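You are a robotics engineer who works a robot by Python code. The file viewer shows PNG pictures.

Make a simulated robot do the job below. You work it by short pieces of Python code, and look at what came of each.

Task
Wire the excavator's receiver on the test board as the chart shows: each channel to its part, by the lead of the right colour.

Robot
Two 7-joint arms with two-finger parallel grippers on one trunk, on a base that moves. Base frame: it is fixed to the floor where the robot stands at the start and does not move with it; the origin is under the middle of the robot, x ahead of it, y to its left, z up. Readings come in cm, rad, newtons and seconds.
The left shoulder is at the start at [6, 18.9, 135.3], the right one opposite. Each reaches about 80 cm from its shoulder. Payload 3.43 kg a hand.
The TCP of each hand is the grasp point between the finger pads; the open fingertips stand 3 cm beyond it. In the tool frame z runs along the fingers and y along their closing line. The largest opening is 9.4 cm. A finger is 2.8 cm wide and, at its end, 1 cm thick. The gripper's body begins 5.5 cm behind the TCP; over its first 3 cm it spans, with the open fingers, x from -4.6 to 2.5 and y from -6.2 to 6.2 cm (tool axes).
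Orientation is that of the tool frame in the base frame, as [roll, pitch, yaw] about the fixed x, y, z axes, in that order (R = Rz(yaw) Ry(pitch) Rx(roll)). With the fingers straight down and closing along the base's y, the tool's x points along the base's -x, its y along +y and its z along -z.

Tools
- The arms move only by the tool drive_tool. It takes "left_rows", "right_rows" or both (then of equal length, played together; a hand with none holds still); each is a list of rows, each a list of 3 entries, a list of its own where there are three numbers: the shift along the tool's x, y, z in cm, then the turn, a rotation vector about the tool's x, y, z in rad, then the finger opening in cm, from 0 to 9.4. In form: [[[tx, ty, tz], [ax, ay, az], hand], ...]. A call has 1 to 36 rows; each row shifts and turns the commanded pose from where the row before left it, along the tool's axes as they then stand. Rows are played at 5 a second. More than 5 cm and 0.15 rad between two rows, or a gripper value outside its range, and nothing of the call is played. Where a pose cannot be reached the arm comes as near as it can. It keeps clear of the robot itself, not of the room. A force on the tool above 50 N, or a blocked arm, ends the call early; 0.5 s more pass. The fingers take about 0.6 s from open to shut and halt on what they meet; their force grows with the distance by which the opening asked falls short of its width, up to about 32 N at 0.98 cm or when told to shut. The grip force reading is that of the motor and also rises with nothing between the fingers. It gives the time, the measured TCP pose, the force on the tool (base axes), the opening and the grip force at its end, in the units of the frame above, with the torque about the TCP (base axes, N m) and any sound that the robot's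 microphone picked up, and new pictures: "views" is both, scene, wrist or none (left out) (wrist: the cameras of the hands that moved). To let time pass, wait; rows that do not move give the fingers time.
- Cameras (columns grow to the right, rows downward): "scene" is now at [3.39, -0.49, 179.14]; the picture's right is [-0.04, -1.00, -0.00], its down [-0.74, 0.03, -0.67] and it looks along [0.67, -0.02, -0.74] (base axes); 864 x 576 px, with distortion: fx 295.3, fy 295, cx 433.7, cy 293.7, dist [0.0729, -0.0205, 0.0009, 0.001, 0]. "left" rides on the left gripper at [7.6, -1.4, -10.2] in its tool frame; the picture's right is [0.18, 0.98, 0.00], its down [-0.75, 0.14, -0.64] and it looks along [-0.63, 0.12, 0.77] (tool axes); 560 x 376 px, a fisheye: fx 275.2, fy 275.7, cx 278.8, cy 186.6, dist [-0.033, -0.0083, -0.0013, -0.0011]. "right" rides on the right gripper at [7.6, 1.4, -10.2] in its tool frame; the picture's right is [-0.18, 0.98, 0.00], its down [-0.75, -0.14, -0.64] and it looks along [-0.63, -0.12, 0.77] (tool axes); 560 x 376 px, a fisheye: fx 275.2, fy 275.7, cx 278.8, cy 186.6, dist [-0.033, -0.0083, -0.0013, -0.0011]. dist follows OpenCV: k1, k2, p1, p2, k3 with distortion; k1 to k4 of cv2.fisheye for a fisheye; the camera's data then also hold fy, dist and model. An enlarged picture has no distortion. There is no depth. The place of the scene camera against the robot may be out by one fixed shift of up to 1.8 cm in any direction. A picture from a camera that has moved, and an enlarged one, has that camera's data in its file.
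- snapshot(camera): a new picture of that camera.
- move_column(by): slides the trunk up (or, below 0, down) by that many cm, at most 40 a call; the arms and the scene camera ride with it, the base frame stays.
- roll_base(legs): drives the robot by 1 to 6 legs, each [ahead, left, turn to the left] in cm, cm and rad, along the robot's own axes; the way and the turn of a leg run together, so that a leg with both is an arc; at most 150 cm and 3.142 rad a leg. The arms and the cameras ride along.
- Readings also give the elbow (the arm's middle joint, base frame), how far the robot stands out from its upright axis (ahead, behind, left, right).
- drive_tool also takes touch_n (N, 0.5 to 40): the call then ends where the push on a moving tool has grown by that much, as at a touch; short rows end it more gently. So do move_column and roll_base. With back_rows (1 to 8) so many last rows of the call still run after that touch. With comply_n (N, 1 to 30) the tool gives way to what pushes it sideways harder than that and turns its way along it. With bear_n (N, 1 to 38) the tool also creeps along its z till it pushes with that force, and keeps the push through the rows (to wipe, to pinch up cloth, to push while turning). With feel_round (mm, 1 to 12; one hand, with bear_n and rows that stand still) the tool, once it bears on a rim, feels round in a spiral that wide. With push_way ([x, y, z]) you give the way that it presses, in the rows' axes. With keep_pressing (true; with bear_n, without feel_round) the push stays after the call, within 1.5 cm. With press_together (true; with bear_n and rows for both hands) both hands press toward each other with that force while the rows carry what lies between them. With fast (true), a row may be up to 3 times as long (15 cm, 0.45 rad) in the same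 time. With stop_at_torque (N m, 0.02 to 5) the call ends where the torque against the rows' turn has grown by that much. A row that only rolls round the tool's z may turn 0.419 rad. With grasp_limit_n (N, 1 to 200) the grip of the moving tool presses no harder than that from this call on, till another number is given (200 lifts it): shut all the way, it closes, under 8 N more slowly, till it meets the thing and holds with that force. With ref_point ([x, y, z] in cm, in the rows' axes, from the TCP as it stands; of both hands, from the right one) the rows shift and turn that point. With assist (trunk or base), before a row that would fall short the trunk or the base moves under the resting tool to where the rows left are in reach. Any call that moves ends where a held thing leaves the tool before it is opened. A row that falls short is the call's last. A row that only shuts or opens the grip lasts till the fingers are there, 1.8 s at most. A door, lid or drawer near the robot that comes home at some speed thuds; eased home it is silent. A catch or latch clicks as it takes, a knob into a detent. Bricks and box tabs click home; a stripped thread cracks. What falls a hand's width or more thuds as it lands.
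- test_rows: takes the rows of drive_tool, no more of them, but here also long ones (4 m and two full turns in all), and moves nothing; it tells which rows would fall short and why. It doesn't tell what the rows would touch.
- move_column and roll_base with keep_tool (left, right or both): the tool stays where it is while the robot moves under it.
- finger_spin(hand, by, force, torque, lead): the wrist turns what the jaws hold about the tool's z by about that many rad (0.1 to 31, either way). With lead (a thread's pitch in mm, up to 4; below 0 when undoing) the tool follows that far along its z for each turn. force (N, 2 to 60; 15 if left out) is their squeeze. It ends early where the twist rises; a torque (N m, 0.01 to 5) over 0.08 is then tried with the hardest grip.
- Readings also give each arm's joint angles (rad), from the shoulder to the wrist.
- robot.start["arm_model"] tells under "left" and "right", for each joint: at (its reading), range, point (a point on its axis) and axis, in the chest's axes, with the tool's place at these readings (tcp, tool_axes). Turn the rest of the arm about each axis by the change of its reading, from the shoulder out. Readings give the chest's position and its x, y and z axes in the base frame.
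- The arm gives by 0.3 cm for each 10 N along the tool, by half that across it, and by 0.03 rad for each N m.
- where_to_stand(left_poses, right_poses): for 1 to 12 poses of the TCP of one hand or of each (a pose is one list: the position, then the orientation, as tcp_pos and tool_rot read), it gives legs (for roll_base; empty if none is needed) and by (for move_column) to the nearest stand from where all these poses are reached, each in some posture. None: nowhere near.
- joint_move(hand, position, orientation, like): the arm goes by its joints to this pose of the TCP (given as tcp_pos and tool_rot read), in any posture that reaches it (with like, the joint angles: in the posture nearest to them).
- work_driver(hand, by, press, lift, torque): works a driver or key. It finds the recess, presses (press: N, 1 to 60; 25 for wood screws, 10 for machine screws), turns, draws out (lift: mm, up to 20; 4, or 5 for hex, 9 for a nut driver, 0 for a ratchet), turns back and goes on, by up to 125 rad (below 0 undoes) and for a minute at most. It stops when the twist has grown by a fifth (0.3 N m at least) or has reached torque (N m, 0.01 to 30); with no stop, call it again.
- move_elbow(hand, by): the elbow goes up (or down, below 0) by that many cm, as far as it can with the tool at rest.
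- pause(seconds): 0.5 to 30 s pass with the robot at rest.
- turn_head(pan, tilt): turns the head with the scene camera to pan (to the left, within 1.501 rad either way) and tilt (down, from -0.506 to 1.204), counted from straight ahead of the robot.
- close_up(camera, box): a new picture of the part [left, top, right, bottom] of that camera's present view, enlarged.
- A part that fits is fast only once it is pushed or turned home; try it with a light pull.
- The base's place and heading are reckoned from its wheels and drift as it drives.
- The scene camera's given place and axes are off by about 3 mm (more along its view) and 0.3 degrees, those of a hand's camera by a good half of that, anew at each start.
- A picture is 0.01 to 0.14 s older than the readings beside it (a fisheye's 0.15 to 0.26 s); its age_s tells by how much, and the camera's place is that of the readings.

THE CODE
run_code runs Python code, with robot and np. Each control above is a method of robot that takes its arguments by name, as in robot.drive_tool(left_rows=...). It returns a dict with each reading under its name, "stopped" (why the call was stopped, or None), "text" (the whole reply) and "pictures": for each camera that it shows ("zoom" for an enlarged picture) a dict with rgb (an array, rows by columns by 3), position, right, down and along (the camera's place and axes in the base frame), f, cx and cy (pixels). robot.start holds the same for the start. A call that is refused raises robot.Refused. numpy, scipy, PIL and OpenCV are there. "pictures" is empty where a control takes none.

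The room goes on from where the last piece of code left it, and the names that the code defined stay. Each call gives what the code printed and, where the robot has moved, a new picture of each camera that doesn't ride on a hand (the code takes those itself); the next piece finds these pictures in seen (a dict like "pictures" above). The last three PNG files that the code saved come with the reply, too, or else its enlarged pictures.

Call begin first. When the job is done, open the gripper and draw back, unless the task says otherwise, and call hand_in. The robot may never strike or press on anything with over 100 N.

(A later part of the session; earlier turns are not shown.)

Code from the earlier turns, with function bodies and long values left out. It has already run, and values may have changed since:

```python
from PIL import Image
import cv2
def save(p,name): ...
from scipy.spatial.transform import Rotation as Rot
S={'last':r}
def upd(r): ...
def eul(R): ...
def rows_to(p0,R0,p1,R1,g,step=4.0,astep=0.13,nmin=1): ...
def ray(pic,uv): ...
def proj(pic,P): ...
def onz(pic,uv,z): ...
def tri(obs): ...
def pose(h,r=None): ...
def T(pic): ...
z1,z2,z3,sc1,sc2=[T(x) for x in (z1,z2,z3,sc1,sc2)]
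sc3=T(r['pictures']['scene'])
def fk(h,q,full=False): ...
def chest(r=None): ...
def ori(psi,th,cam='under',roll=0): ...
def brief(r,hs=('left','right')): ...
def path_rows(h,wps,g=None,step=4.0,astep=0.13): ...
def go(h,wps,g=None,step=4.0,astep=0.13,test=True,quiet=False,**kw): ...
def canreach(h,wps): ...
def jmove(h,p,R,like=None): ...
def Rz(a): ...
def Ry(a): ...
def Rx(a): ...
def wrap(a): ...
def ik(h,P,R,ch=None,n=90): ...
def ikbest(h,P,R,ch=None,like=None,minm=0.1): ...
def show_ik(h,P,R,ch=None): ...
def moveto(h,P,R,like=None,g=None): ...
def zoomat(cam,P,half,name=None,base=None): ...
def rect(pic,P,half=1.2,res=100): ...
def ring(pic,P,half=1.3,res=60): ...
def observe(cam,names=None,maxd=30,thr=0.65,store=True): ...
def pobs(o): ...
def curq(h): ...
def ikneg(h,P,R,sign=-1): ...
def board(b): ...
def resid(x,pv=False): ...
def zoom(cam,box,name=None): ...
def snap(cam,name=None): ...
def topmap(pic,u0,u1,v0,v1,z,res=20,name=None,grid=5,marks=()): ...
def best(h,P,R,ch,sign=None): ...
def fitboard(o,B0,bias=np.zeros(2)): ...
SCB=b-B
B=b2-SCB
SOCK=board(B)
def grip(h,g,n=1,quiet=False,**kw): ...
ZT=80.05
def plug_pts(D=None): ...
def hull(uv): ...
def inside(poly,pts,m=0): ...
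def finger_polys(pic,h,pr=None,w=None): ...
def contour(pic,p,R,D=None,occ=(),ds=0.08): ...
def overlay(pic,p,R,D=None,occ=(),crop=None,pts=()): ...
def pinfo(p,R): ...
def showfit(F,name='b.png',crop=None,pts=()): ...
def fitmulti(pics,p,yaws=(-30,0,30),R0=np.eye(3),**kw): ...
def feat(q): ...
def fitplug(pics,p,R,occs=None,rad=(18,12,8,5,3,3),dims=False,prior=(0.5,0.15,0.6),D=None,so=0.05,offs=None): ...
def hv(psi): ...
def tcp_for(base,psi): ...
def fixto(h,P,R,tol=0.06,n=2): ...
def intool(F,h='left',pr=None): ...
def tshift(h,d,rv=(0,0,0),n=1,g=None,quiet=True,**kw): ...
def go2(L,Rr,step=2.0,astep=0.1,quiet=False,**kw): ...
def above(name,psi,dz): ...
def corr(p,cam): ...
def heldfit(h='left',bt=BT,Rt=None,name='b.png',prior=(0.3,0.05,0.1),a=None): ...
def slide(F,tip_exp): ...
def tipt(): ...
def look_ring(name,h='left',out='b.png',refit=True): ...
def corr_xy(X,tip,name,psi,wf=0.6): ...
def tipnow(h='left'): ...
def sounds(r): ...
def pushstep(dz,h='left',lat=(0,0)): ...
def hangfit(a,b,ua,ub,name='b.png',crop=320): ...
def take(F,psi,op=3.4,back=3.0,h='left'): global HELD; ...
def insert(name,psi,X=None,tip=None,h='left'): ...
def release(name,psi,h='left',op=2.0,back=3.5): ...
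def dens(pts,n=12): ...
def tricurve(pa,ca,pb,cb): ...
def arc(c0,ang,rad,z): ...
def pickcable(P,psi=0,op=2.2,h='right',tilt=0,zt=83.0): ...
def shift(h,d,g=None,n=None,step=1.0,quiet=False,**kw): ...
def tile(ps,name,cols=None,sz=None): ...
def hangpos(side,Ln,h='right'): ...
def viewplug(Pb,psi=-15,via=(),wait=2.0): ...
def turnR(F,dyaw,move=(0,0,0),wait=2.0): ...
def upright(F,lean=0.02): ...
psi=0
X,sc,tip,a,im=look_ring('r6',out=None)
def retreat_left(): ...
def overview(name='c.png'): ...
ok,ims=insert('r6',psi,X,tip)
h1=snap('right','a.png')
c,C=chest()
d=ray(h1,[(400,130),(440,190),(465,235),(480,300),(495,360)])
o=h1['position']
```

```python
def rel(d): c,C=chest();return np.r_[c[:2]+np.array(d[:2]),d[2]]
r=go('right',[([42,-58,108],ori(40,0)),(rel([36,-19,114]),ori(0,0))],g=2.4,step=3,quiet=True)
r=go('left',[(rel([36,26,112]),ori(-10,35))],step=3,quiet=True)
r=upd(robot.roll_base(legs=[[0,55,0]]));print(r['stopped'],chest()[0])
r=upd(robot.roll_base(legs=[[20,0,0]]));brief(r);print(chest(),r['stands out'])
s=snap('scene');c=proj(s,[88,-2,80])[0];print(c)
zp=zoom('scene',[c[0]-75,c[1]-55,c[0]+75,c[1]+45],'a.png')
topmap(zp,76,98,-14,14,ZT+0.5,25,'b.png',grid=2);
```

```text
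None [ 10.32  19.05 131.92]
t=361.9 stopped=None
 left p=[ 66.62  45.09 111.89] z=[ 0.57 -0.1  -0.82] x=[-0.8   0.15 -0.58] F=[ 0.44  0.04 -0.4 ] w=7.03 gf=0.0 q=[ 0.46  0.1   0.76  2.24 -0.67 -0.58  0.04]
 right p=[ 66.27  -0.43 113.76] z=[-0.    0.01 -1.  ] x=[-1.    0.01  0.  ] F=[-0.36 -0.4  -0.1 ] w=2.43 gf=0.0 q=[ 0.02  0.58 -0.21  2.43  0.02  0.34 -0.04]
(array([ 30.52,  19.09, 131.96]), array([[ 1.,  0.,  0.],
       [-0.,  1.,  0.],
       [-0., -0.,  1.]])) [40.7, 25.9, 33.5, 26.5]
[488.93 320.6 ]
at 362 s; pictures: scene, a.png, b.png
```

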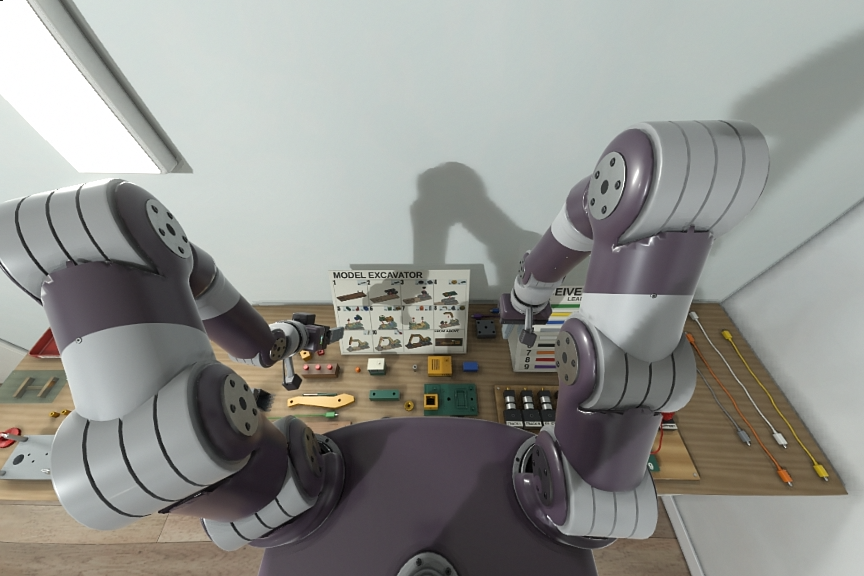

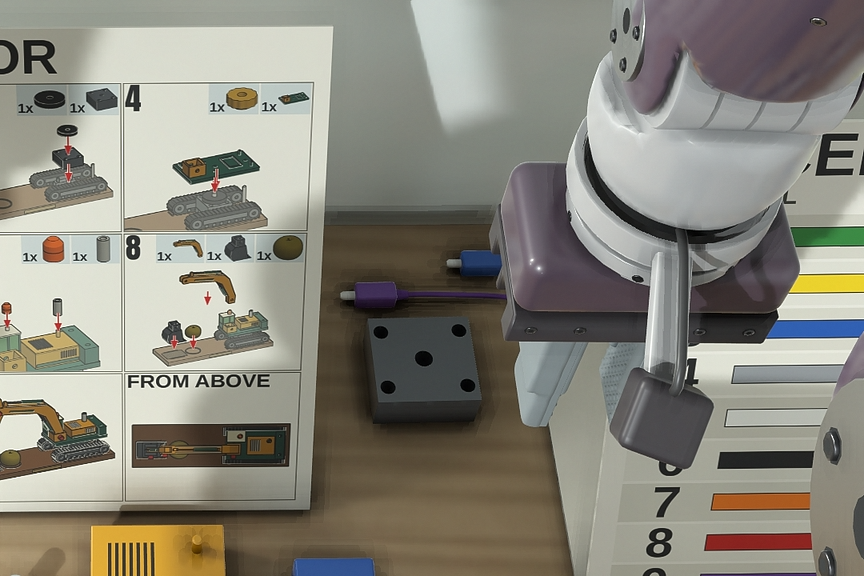

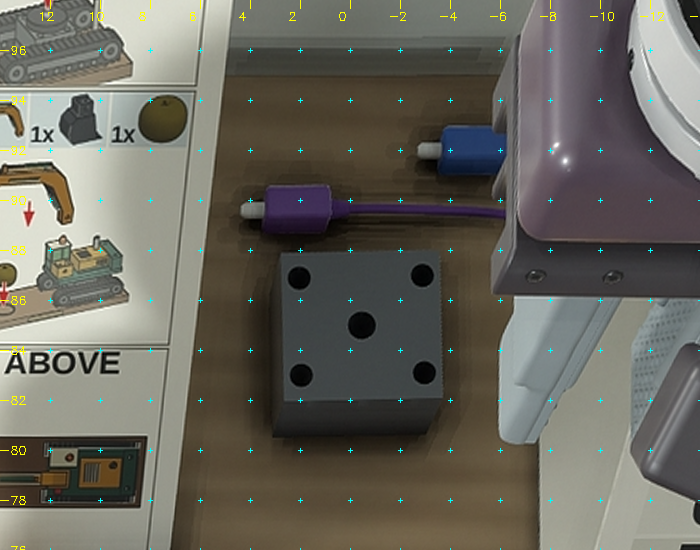

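```python
def vline(obs):
    A=[];b=[]
    for pic,uv in obs:
        d=ray(pic,uv)[0];n=np.array([-d[1],d[0]]);n/=np.linalg.norm(n);A.append(n);b.append(n@pic['position'][:2])
    return np.linalg.lstsq(np.array(A),np.array(b),rcond=None)[0]
print('corner',vline([(sc3,(636,122)),(sc1,(652,112)),(s,(795,248))]))
r=go('right',[([84,-0.5,116],ori(0,10))],g=9.4,step=3)
h1=snap('right','a.png')
r=go('right',[([87,0,114],Ry(-np.radians(10))@ori(90,0))],step=3)
h2=snap('right','b.png')
s=snap('scene')
```

```text
corner [ 95.4  -85.04]
t=363.6 stopped=None
 right p=[ 83.91  -0.55 115.84] z=[ 0.17 -0.   -0.99] x=[-0.99  0.   -0.17] F=[ 0.33 -1.09  0.3 ] w=9.37 gf=0.1 q=[ 0.01  0.85 -0.29  1.85  0.    0.56 -0.02]
t=366.8 stopped=None
 right p=[ 87.32   0.1  114.07] z=[ 0.17 -0.01 -0.99] x=[-0.   -1.    0.01] F=[0.28 0.75 0.  ] w=9.37 gf=0.0 q=[-0.    0.95 -0.25  1.66 -0.    0.61 -1.57]
at 367 s; pictures: scene, a.png, b.png
```

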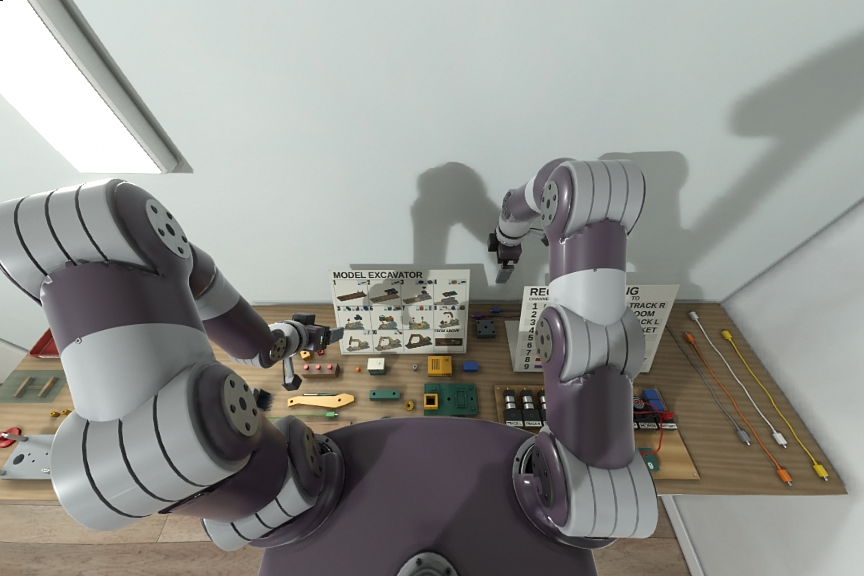

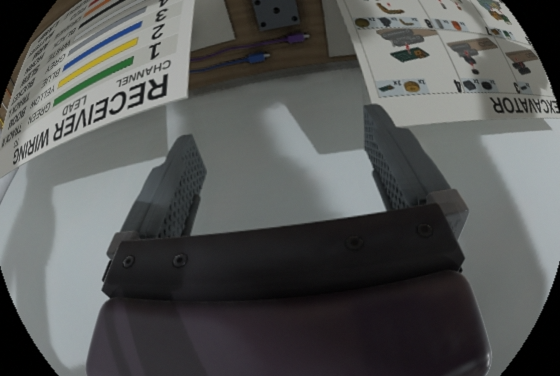

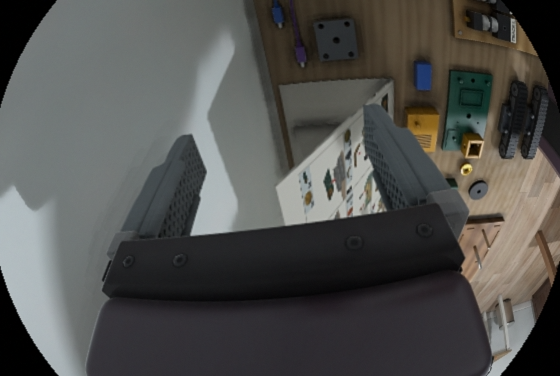

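```python
print('exc TR',tri([(h1,(397,126)),(h2,(277,184)),(s,(470.5,269.5))]))
print('wir TL',tri([(h1,(187,97)),(s,(524,286))]))
print('purple',tri([(h1,(296,39)),(h2,(301,54))]),'blue',tri([(h1,(256,58)),(h2,(278,15))]))
r=go('right',[([88,-0.5,108],Ry(-np.radians(7))@ori(90,0))],g=2.2,step=2,quiet=True,touch_n=3)
r=upd(robot.move_column(by=-8,touch_n=3));brief(r,('right',))
h3=snap('right');z=zoomat('right',[89.6,0,ZT],80,None,h3)
im=topmap(z,82,98,-8,8,ZT+0.6,30,None,grid=2)
tile([h3,im],'b.png')
```

```text
exc TR (array([ 89.85,   7.87, 106.77]), [1.205, 0.746, 0.567])
wir TL (array([ 84.01,  -7.5 , 106.33]), [0.03, 0.03])
purple (array([89.83,  2.15, 81.55]), [0.113, 0.113]) blue (array([92.16, -4.79, 81.39]), [0.008, 0.008])
t=375.9 stopped=None
 right p=[ 87.78  -0.45 100.22] z=[ 0.13  0.01 -0.99] x=[-0.   -1.   -0.01] F=[ 0.32 -0.01 -0.5 ] w=2.21 gf=0.1 q=[ 0.01  1.08 -0.2   1.55  0.02  0.58 -1.6 ]
at 376 s; pictures: scene, b.png
```

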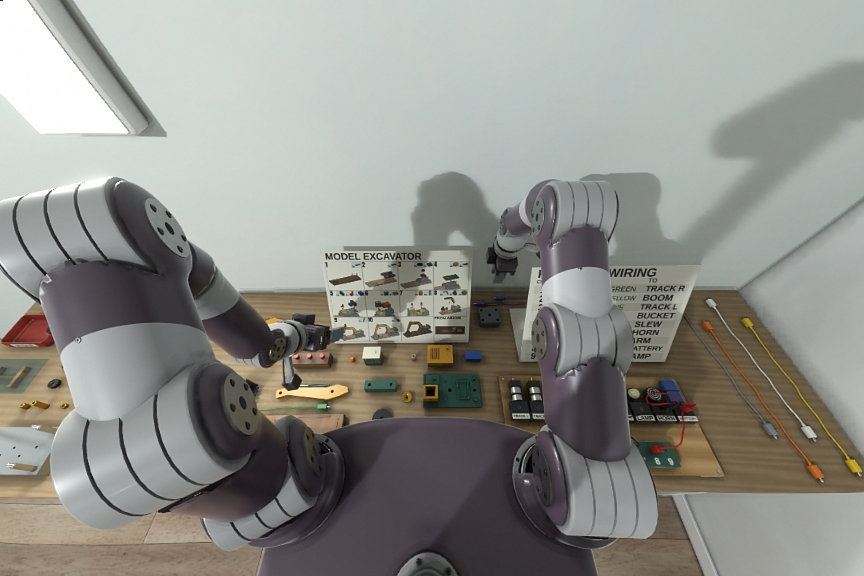

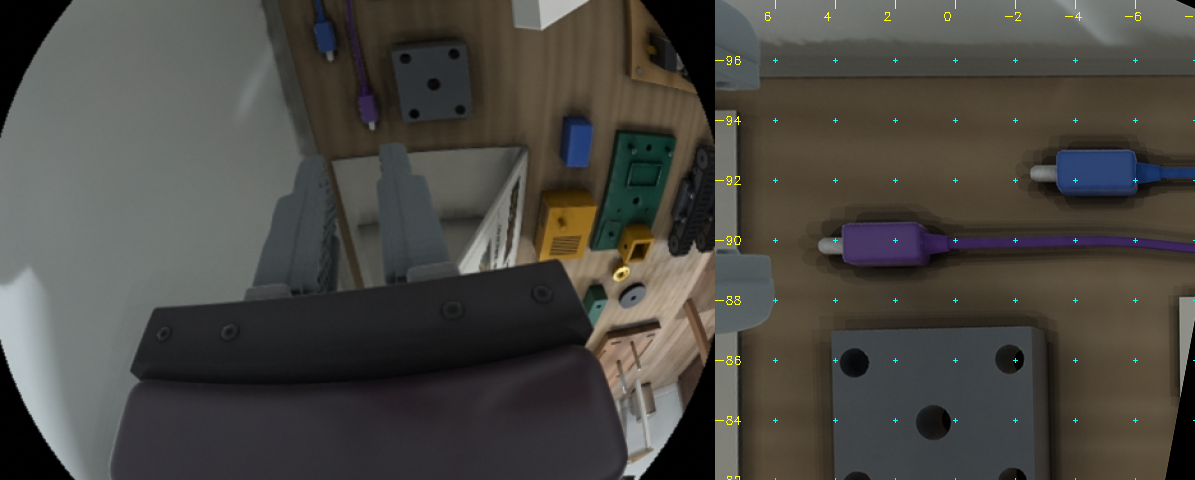

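```python
Rp=Ry(-np.radians(3.5))@ori(90,0)
tipc=np.array([89.95,1.3,80.3]);Pp=tipc-3*Rp[:,2]
r=go('right',[([89.5,0,92],Rp),(Pp+[0,0,3.5],Rp)],g=2.0,step=1.5,touch_n=3)
z1_=zoomat('right',[89.8,2,ZT+0.6],70)
im=topmap(z1_,85,95,-4,6,ZT+0.9,40,None,grid=1,marks=[pose('right')[0]+6.4*pose('right')[1][:,2]])
tile([z1_,im],'b.png',sz=450)
```

```text
t=381.8 stopped=None
 right p=[89.8   1.29 86.49] z=[ 0.06 -0.   -1.  ] x=[-0. -1.  0.] F=[ 0.95 -0.04 -0.3 ] w=2.01 gf=0.1 q=[-0.02  1.49 -0.17  1.11 -0.    0.64 -1.55]
at 382 s; pictures: scene, b.png
```

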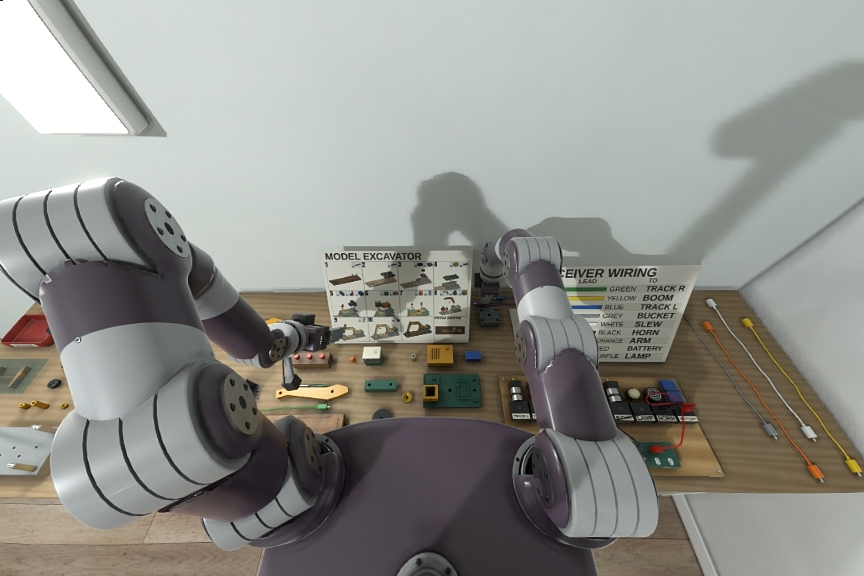

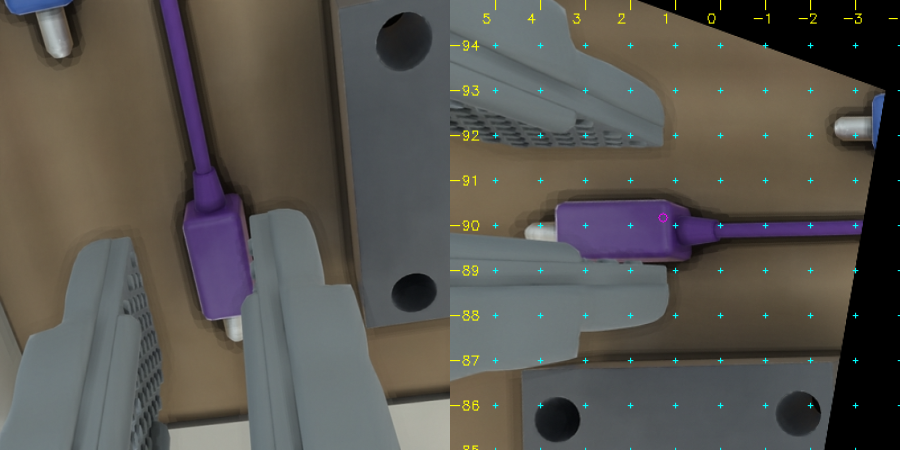

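```python
r=shift('right',[-0.05,0.3,-3.15],step=0.35,touch_n=3)
assert pose('right')[0][2]<83.7
r=grip('right',0,n=2)
z1_=zoomat('right',[89.8,2,ZT+0.6],70)
r=go('right',[([89.3,0.3,90],None),([88.5,0,104],Ry(-np.radians(8))@ori(90,0))],step=1.2,touch_n=2.5)
h3=snap('right')
tile([z1_,h3],'b.png',sz=376)
```

```text
t=384.2 stopped=None
 right p=[89.96  1.56 83.6 ] z=[ 0.06 -0.   -1.  ] x=[-0. -1.  0.] F=[-0.27 -0.43 -0.6 ] w=2.01 gf=0.0 q=[-0.03  1.59 -0.16  1.01 -0.    0.65 -1.54]
t=385.0 stopped=None
 right p=[89.84  1.56 83.54] z=[ 0.06 -0.   -1.  ] x=[-0. -1.  0.] F=[-0.24 -0.34  1.8 ] w=1.21 gf=32.5 q=[-0.03  1.59 -0.16  1.01 -0.01  0.65 -1.54]
t=393.8 stopped=None
 right p=[ 88.51  -0.01 103.93] z=[ 0.13 -0.01 -0.99] x=[ 0.01 -1.    0.01] F=[-0.66 -0.61 -0.4 ] w=1.21 gf=32.0 q=[ 0.    0.99 -0.14  1.49 -0.    0.67 -1.58]
at 394 s; pictures: scene, b.png
```

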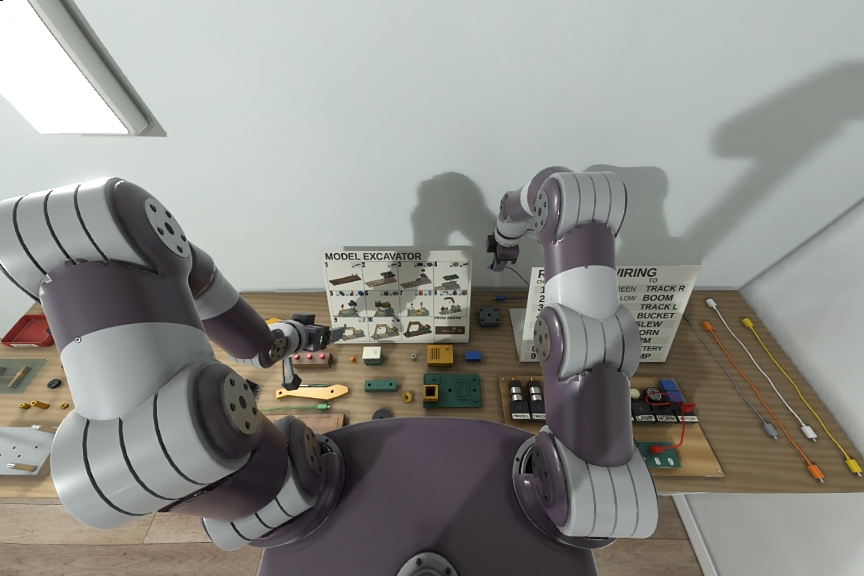

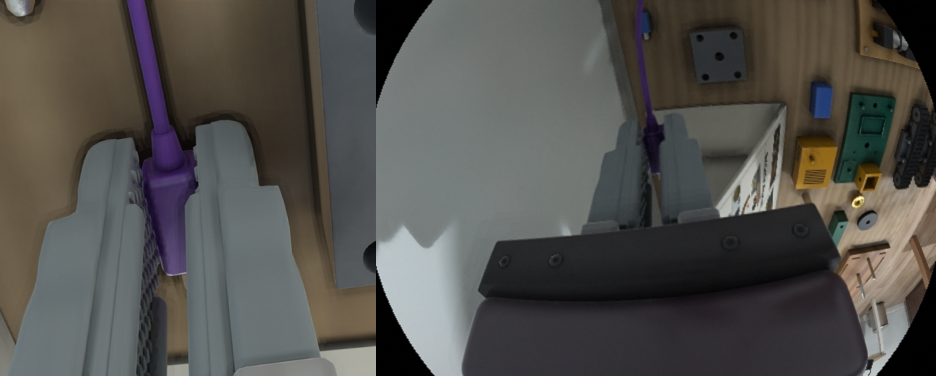

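```python
print(S['last']['trunk travel left (down, up)'])
r=upd(robot.move_column(by=16,touch_n=3));brief(r,('right',))
r=go('right',[([88,1.5,126],Ry(-np.radians(15))@ori(90,0)),([86,1.5,134],Ry(-np.radians(25))@ori(90,0))],step=1.0,touch_n=2.5)
r=upd(robot.pause(seconds=2))
s=snap('scene');c=proj(s,[86,-2,95])[0]
zp=zoom('scene',[c[0]-75,c[1]-65,c[0]+75,c[1]+65],'a.png')
```

```text
[-81.1, 17.9]
t=404.8 stopped=None
 right p=[ 88.6    0.03 120.  ] z=[ 0.13 -0.   -0.99] x=[ 0.01 -1.    0.01] F=[ 0.67  0.07 -1.1 ] w=1.21 gf=31.9 q=[ 0.    0.99 -0.16  1.5  -0.    0.67 -1.58]
t=411.1 stopped=None
 right p=[ 85.73   1.43 133.99] z=[ 0.42  0.   -0.91] x=[-0.01 -1.   -0.  ] F=[-0.16  0.7  -0.3 ] w=1.21 gf=32.1 q=[-0.03  0.54 -0.15  1.86 -0.02  0.46 -1.52]
at 413 s; pictures: scene, a.png
```

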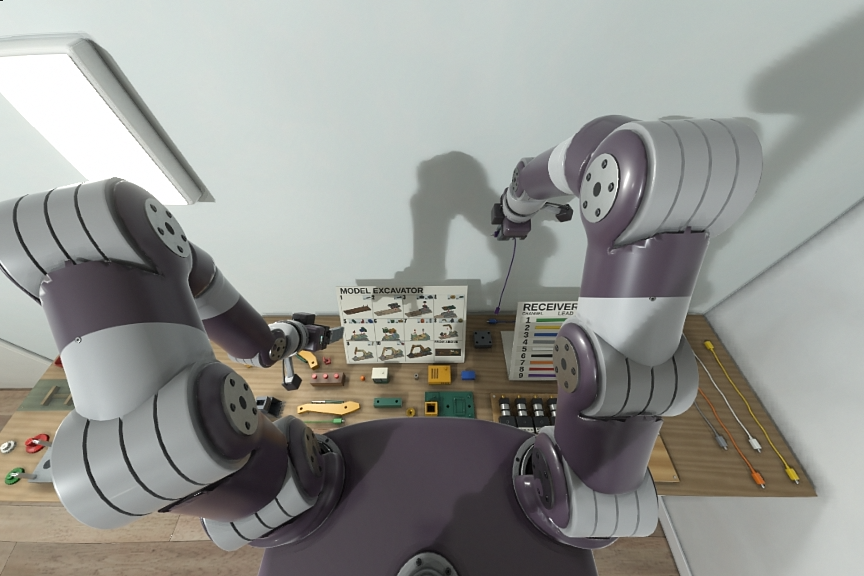

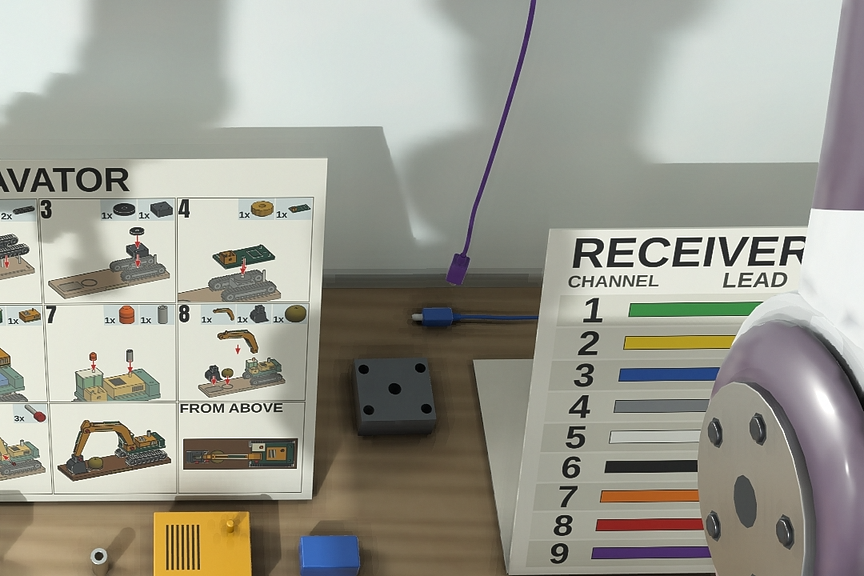

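```python
r=upd(robot.roll_base(legs=[[-20,0,0]]));print(r['stopped'],chest()[0])
p,R=pose('right')
r=go('right',[(p+[-5,0,8],Ry(-np.radians(45))@ori(90,0))],step=1.0,quiet=True)
r=upd(robot.pause(seconds=2))
r=upd(robot.roll_base(legs=[[0,-54.3,0]]));brief(r);print(chest()[0])
r=upd(robot.pause(seconds=2))
def relocate():
    global B,SOCK
    o=observe('scene',store=False,thr=0.75);b,e=fitboard(o,B);print('sockets seen',len(o),'shift',np.round((b-SCB-B)[[0,1,3]],4).tolist(),'rms %.3f'%e)
    if len(o)>=4 and e<0.08: B=b-SCB;SOCK=board(B)
    else: print('NOT updated')
relocate()
s=zoom('scene',[400,230,640,420],'a.png')
```

```text
None [ 10.24  19.27 139.85]
t=424.0 stopped=None
 left p=[ 46.27  -9.06 119.83] z=[ 0.57 -0.11 -0.82] x=[-0.8   0.15 -0.58] F=[0.22 0.02 0.4 ] w=7.03 gf=0.1 q=[ 0.46  0.11  0.74  2.24 -0.67 -0.58  0.04]
 right p=[ 59.91 -52.72 142.11] z=[ 0.71 -0.   -0.7 ] x=[-0. -1.  0.] F=[-0.11 -0.28 -0.5 ] w=1.21 gf=32.3 q=[-0.04  0.16 -0.11  2.21 -0.29  0.09 -1.26]
[ 10.   -34.68 139.79]
sockets seen 13 shift [-0.1932, -0.0892, 0.0009] rms 0.011
at 428 s; pictures: scene, a.png
```

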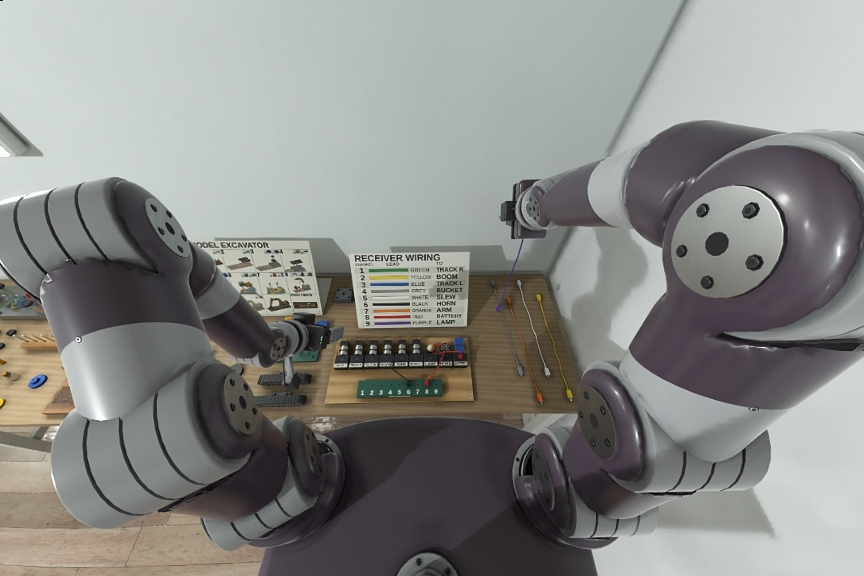

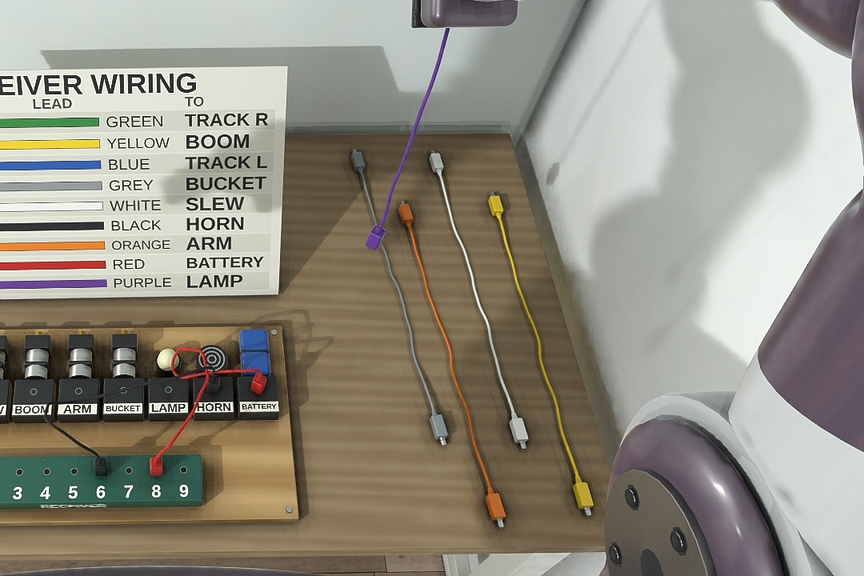

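```python
def laydown(v=-54.5):
    tl=lambda t,ps: Ry(-np.radians(t))@ori(ps,0)
    go('right',[([70,v,132],tl(30,125)),([75,v,124],tl(25,155))],step=1.5,astep=0.08,quiet=True)
    upd(robot.pause(seconds=1.5))
    go('right',[([73,v,119.5],tl(20,155)),([66,v,113],tl(10,155))],step=1.0,quiet=True)
    upd(robot.move_column(by=131-chest()[0][2]))
    go('right',[([54,v,98],tl(0,155)),([46,v,89],None),([42,v,85],None)],step=1.5,quiet=True)
    r=shift('right',[0,0,-2.2],step=0.2,touch_n=2.5,quiet=True);print('set down at',pose('right')[0])
    grip('right',2.6,n=2,quiet=True)
    go('right',[(pose('right')[0]+[0,0,8],None)],step=2,quiet=True)
    go('right',[([46,v,99],ori(0,0))],step=3,quiet=True)
laydown()
h3=snap('right');z=zoomat('right',[55,-55,ZT],110,None,h3)
im=topmap(h3,38,86,-68,-46,ZT+0.3,12,None,grid=5)
tile([h3,im],'b.png')
```

```text
['stopped in row 9 (right hand): the force on the tool changed by as muc']
set down at [ 41.88 -54.31  83.61]
at 453 s; pictures: scene, b.png
```

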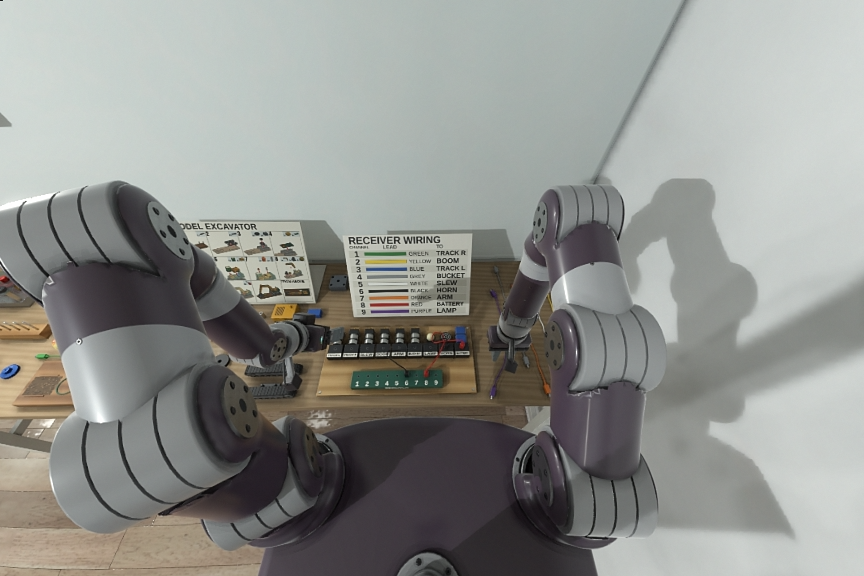

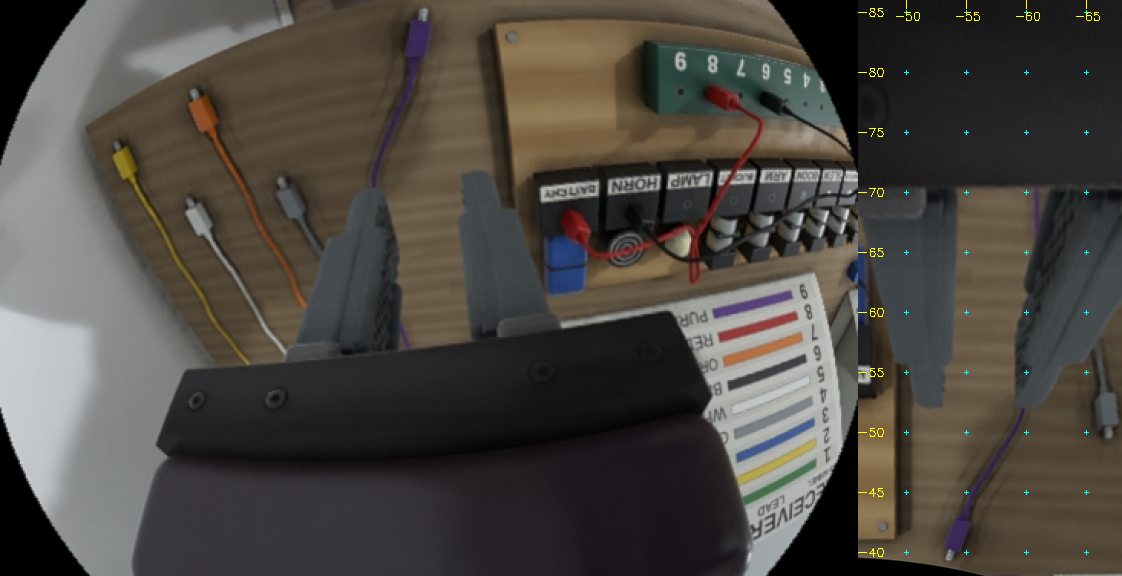

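```python
def cableview(P,psi=0,half=6):
    go('right',[([P[0]+2,P[1],91],ori(psi,0))],g=6,step=3,quiet=True)
    z=zoomat('right',[P[0],P[1],ZT],100)
    im=topmap(z,P[0]-half,P[0]+half,P[1]-half,P[1]+half,ZT+0.15,36,None,grid=2);tile([z,im],'b.png',sz=432)
    return z
z=cableview([53,-60],-15)
```

```text
at 455 s; pictures: scene, b.png
```

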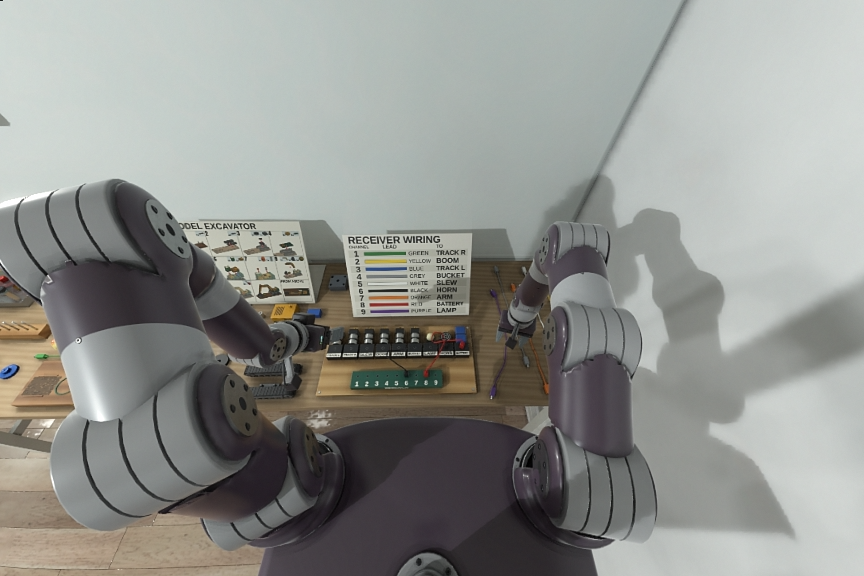

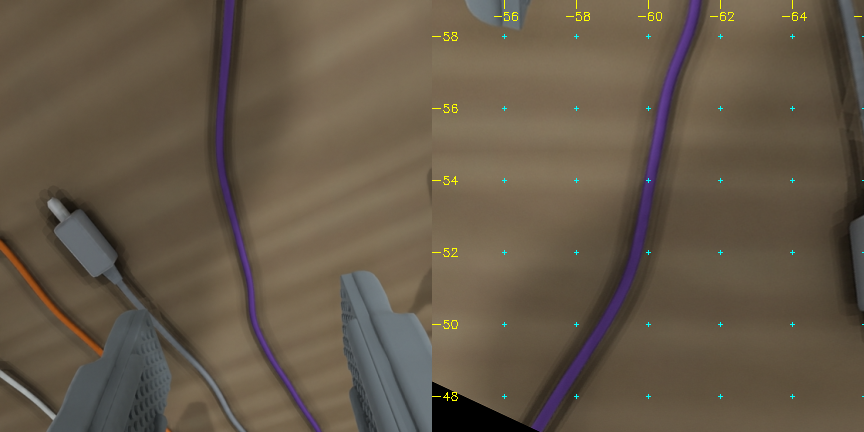

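```python
def coarse(pic,p,rng=110,yaws=(-30,0,30)):
    f=feat(pic);f=cv2.GaussianBlur(f,(0,0),1.5)
    gx=cv2.Sobel(f,cv2.CV_32F,1,0)/8;gy=cv2.Sobel(f,cv2.CV_32F,0,1)/8
    H,W=f.shape[:2];Gs=[]
    for k in range(8):
        t=k*np.pi/8;g=np.linalg.norm(gx*np.cos(t)+gy*np.sin(t),axis=2);g=np.sqrt(np.minimum(g,6))
        Gs.append(np.pad(cv2.dilate(g,np.ones((3,3),np.uint8)),rng))
    best=(-1,None)
    for y in yaws:
        I,_=contour(pic,p,Rz(np.radians(y)));acc=np.zeros((2*rng+1,2*rng+1),np.float32)
        for row in I:
            k=int(round(np.arctan2(row[5],row[4])/(np.pi/8)))%8;x,yy=int(round(row[6])),int(round(row[7]))
            acc+=Gs[k][yy:yy+2*rng+1,x:x+2*rng+1]
        acc/=len(I);g=np.arange(-rng,rng+1)/rng;acc*=1-0.15*(g[:,None]**2+g[None]**2)
        i,j=np.unravel_index(acc.argmax(),acc.shape)
        if acc[i,j]>best[0]: best=(acc[i,j],np.array([j-rng,i-rng]))
    return best
def autofit(a,b,Pb,name='b.png'):
    top=Pb+[0,0,2.5]
    sa,da=coarse(a,Pb,120);ua=proj(a,top)[0]+da
    d=ray(a,ua)[0];top1=a['position']+d*((top-a['position'])@d)
    sb,db=coarse(b,top1-[0,0,2.5],60);ub=proj(b,top1)[0]+db
    F=hangfit(a,b,ua,ub,name=None)
    if name: showfit(F,name,400)
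    return F
def liftlead(P):
    go('right',[([P[0]+3,P[1],100],None),([P[0]+2,P[1],115],None)],step=1.5,touch_n=3,quiet=True)
    go('right',[([55,-55,121],ori(90,0))],step=1.2,astep=0.08,quiet=True)
a,b=pickcable([53,-59.9],-10)
liftlead([53,-59])
Pb=hangpos(-1,23.2);print(Pb)
a,b=viewplug(Pb,-20,via=[([44,-25,104],ori(-35,35)),([45,-40,103],ori(-25,35))])
F=autofit(a,b,Pb)
```

```text
['stopped in row 7 (right hand): the force on the tool changed by as muc']
touch z 83.01 width 0.20
width 0.21
[ 54.91 -51.52  92.4 ]
t=482.7 stopped=None
 left p=[ 48.31 -49.02  96.67] z=[ 0.54 -0.2  -0.82] x=[-0.77  0.28 -0.57] F=[-0.06 -0.73 -0.2 ] w=6.01 gf=0.1 q=[-0.92  0.82  0.68  1.47  0.75 -0.47 -0.2 ]
tri [ 54.93 -51.44  95.24] [0.03, 0.03] | base [ 54.92 -51.46  92.76] up [ 0.   -0.01  1.  ] tilt 0.4 yaw 6.4 [0.87, 0.67] [0.04 0.1  0.05]
at 485 s; pictures: scene, b.png
```

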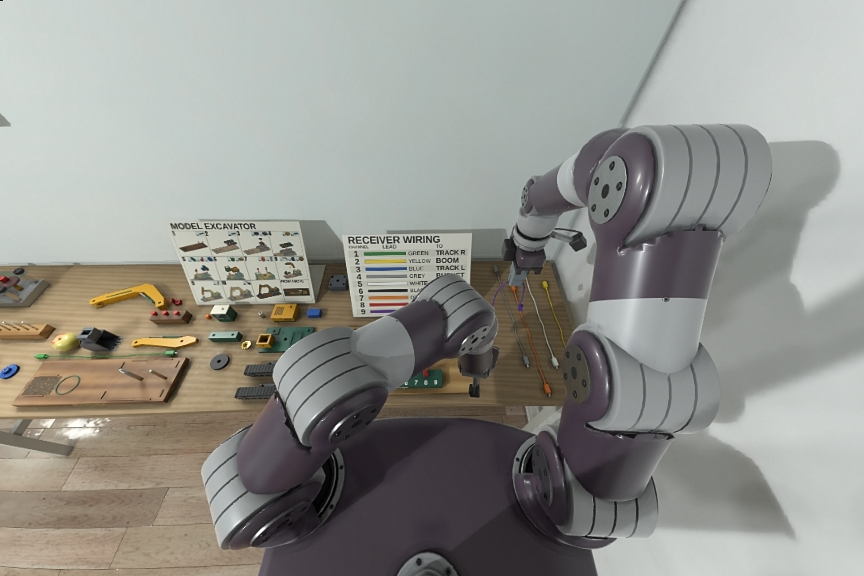

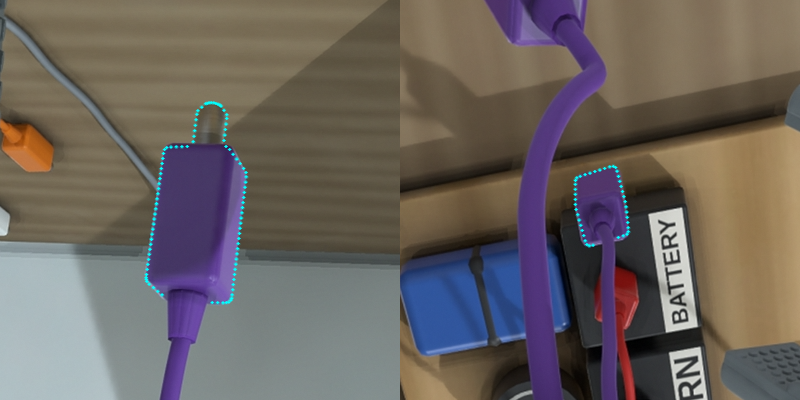

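```python
take(upright(F,0.01),2);im0=np.array(Image.open('b.png'))
psi=-8
P,Rr=above('LAMP',psi,0.7)
r=go2((P+[-5,-5,8],Rr),([55,-48,116],None),quiet=True,touch_n=4)
r=go2((P+[-4.0,-1.5,0.3],Rr),([56,-46,108.5],None),step=1.2,quiet=True,touch_n=4)
r=go2((P,Rr),([56,-46,107.5],None),step=0.7,touch_n=3)
r=upd(robot.pause(seconds=0.6))
X,sc,tip,a,im=look_ring('LAMP',out=None)
b=zoomat('right',SOCK['LAMP']+[-3,0,3],90)
tile([im0,im,b],'b.png',sz=400)
```

```text
pre-grasp mono [ 1.3  -0.08  3.43] stereo [ 1.17 -0.06  3.65] [0.78]
width 1.2 gf 32.0
in tool base [1.12 0.01 3.64] tip [1.65 0.   4.49] pitch 32.1 side 0.4 [0.7]
{'tip': array([ 1.66, -0.  ,  4.46]), 'pitch': np.float64(35.03171175283256)}
t=502.5 stopped=None
 left p=[ 53.88 -34.71  88.74] z=[ 0.57 -0.08 -0.81] x=[-0.81  0.11 -0.58] F=[-0.91  0.13  0.1 ] w=1.19 gf=31.8 q=[-0.57  0.99  0.83  1.33  0.42 -0.63  0.02]
 right p=[ 55.91 -45.88 107.46] z=[-0. -0. -1.] x=[-0. -1.  0.] F=[-0.08  1.21  0.2 ] w=0.21 gf=31.9 q=[-0.21  0.72  0.19  1.74 -0.01  0.5  -1.36]
in tool base [ 1.16 -0.02  3.67] tip [1.71 0.02 4.5 ] pitch 33.4 side -2.0 [0.57]
ring [ 55.35 -35.    83.45] score 0.94 ring-model [ 0.21 -0.04  0.  ] tip [ 54.92 -34.89  84.09] ring-tip [ 0.43 -0.11 -0.64]
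at 503 s; pictures: scene, b.png
```

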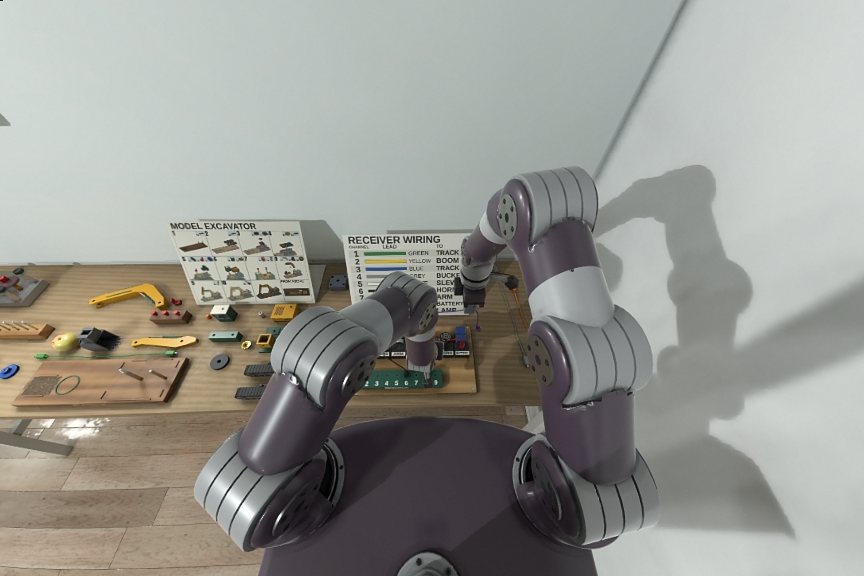

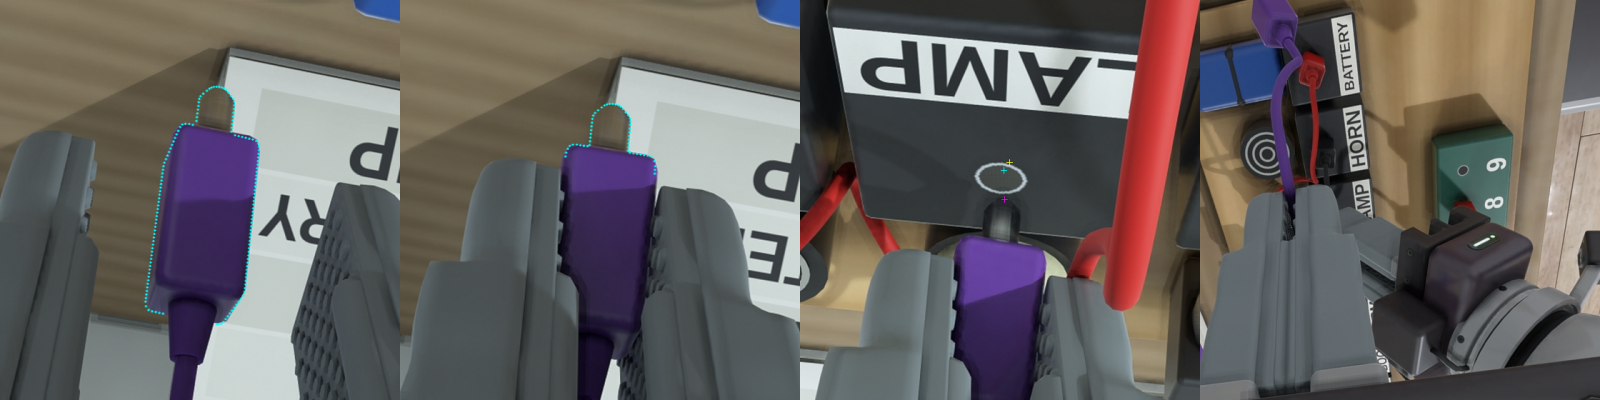

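```python
B[0]+=0.15;SOCK=board(B)
ok,ims=insert('LAMP',psi,X,tip)
if ok:
    a=release('LAMP',psi);tile(ims+[a],'a.png',sz=400)
    r=go('left',[(pose('left')[0]+[-2.5,-2,3],None),(pose('left')[0]+[-3.5,-5,8],None)],step=1.2,touch_n=3,quiet=True)
    r=go('right',[([55,-47.5,107.8],None)],step=0.7,touch_n=2.5,quiet=True)
    Pb=hangpos(1,9.3);print(Pb)
    a,b=viewplug(Pb,-10,wait=1.5)
    F=autofit(a,b,Pb)
```

```text
ring [ 55.27 -35.08  83.45] score 0.89 ring-model [-0.01 -0.12  0.  ] tip [ 55.3  -35.05  83.87] ring-tip [-0.03 -0.04 -0.43]
  tip [ 55.27 -34.81  83.34] F [-1.93  0.66  1.29] w 1.19 []
  tip [ 55.18 -34.99  83.08] F [-2.65  1.44  4.1 ] w 1.19 []
  tip [ 55.26 -35.08  82.99] F [-2.72  1.38  5.69] w 1.19 []
  tip [ 55.22 -35.01  82.91] F [-2.99  1.47  9.18] w 1.19 []
  tip [ 55.28 -35.03  82.68] F [-1.05  1.89  7.47] w 1.19 []
  tip [ 55.21 -35.02  82.46] F [-1.38  2.3   6.83] w 1.19 ['heard: snap']
  tip [ 55.22 -35.01  82.42] F [ 0.18  3.39 10.34] w 1.19 []
  tip [ 55.21 -35.02  82.42] F [-2.85  1.43 15.66] w 1.19 []
  tip [ 55.21 -35.02  82.42] F [-3.02  2.09 21.32] w 1.19 []
ring [ 55.57 -35.03  83.45] score 0.26 ring-model [ 0.28 -0.06  0.  ] tip [ 55.2  -35.04  82.39] ring-tip [0.37 0.01 1.06]
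depth 1.06 HOME
[ 54.94 -51.05  93.07]
t=527.5 stopped=None
 left p=[ 47.95 -49.63  97.76] z=[ 0.57 -0.09 -0.82] x=[-0.81  0.14 -0.58] F=[-0.4   0.36  0.5 ] w=6.00 gf=0.0 q=[-0.99  0.87  0.55  1.51  1.12 -0.5  -0.33]
tri [ 54.91 -51.29  95.89] [0.036, 0.036] | base [ 54.94 -51.25  93.45] up [-0.09  0.01  1.  ] tilt 4.9 yaw -16.5 [0.25, 0.46] [0.01 0.06 0.01]
at 529 s; pictures: scene, a.png, b.png
```

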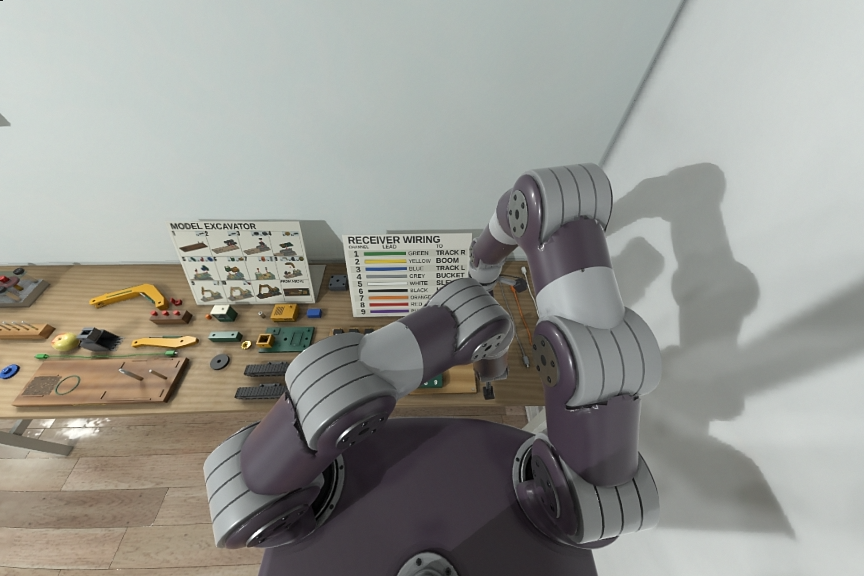

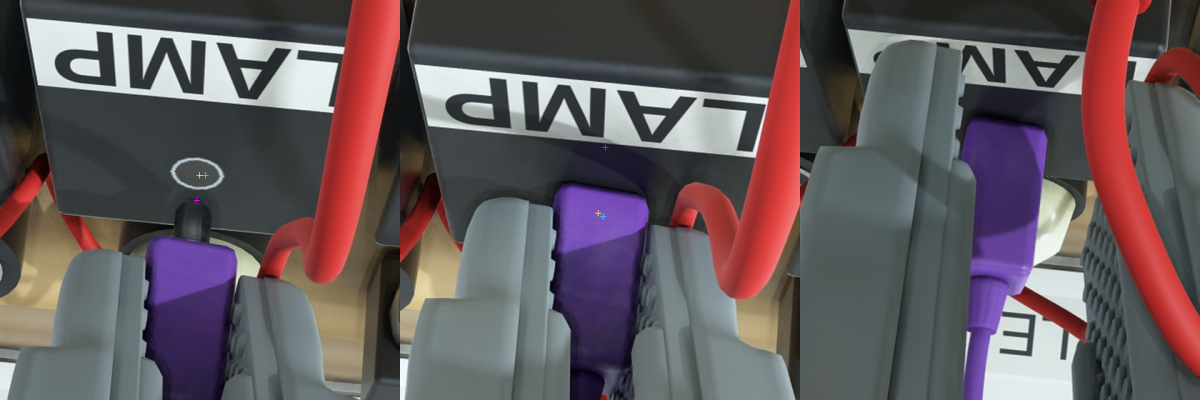

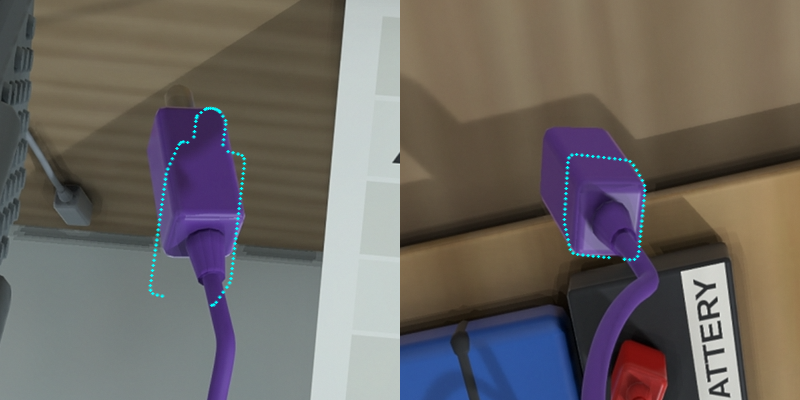

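```python
def fit6(a,b,top,ups,yaws=(-30,0,30),name='b.png'):
    occs=[finger_polys(q,'left')+finger_polys(q,'right') for q in (a,b)];Fs=[]
    for up in ups:
        up=np.array(up,float);up/=np.linalg.norm(up);ax=np.cross([0,0,1.],up);n=np.linalg.norm(ax)
        Q=Rot.from_rotvec(ax/max(n,1e-9)*np.arcsin(n)).as_matrix()
        for y in yaws: Fs.append(fitplug([a,b],top-2.5*up,Q@Rz(np.radians(y)),occs=occs,rad=(28,20,14,9,5,3,3),prior=(0.3,0.1,0.6)))
    F=max(Fs,key=lambda F:sum(F['q']));F['yaw']=(np.degrees(np.arctan2(F['R'][1,0],F['R'][0,0]))+45)%90-45
    print(pinfo(F['p'],F['R']),F['q'],F['offs'][1]);showfit(F,name,400);return F
F=fit6(a,b,np.array([54.7,-51.1,95.6]),[(-0.3,0.25,1),(-0.15,0.3,1),(-0.4,0.3,1)])
```

```text
base [ 55.21 -51.78  92.73] up [-0.25  0.29  0.92] tilt 22.9 yaw -16.2 [0.84, 0.99] [0.14 0.07 0.12]
at 529 s; pictures: b.png
```

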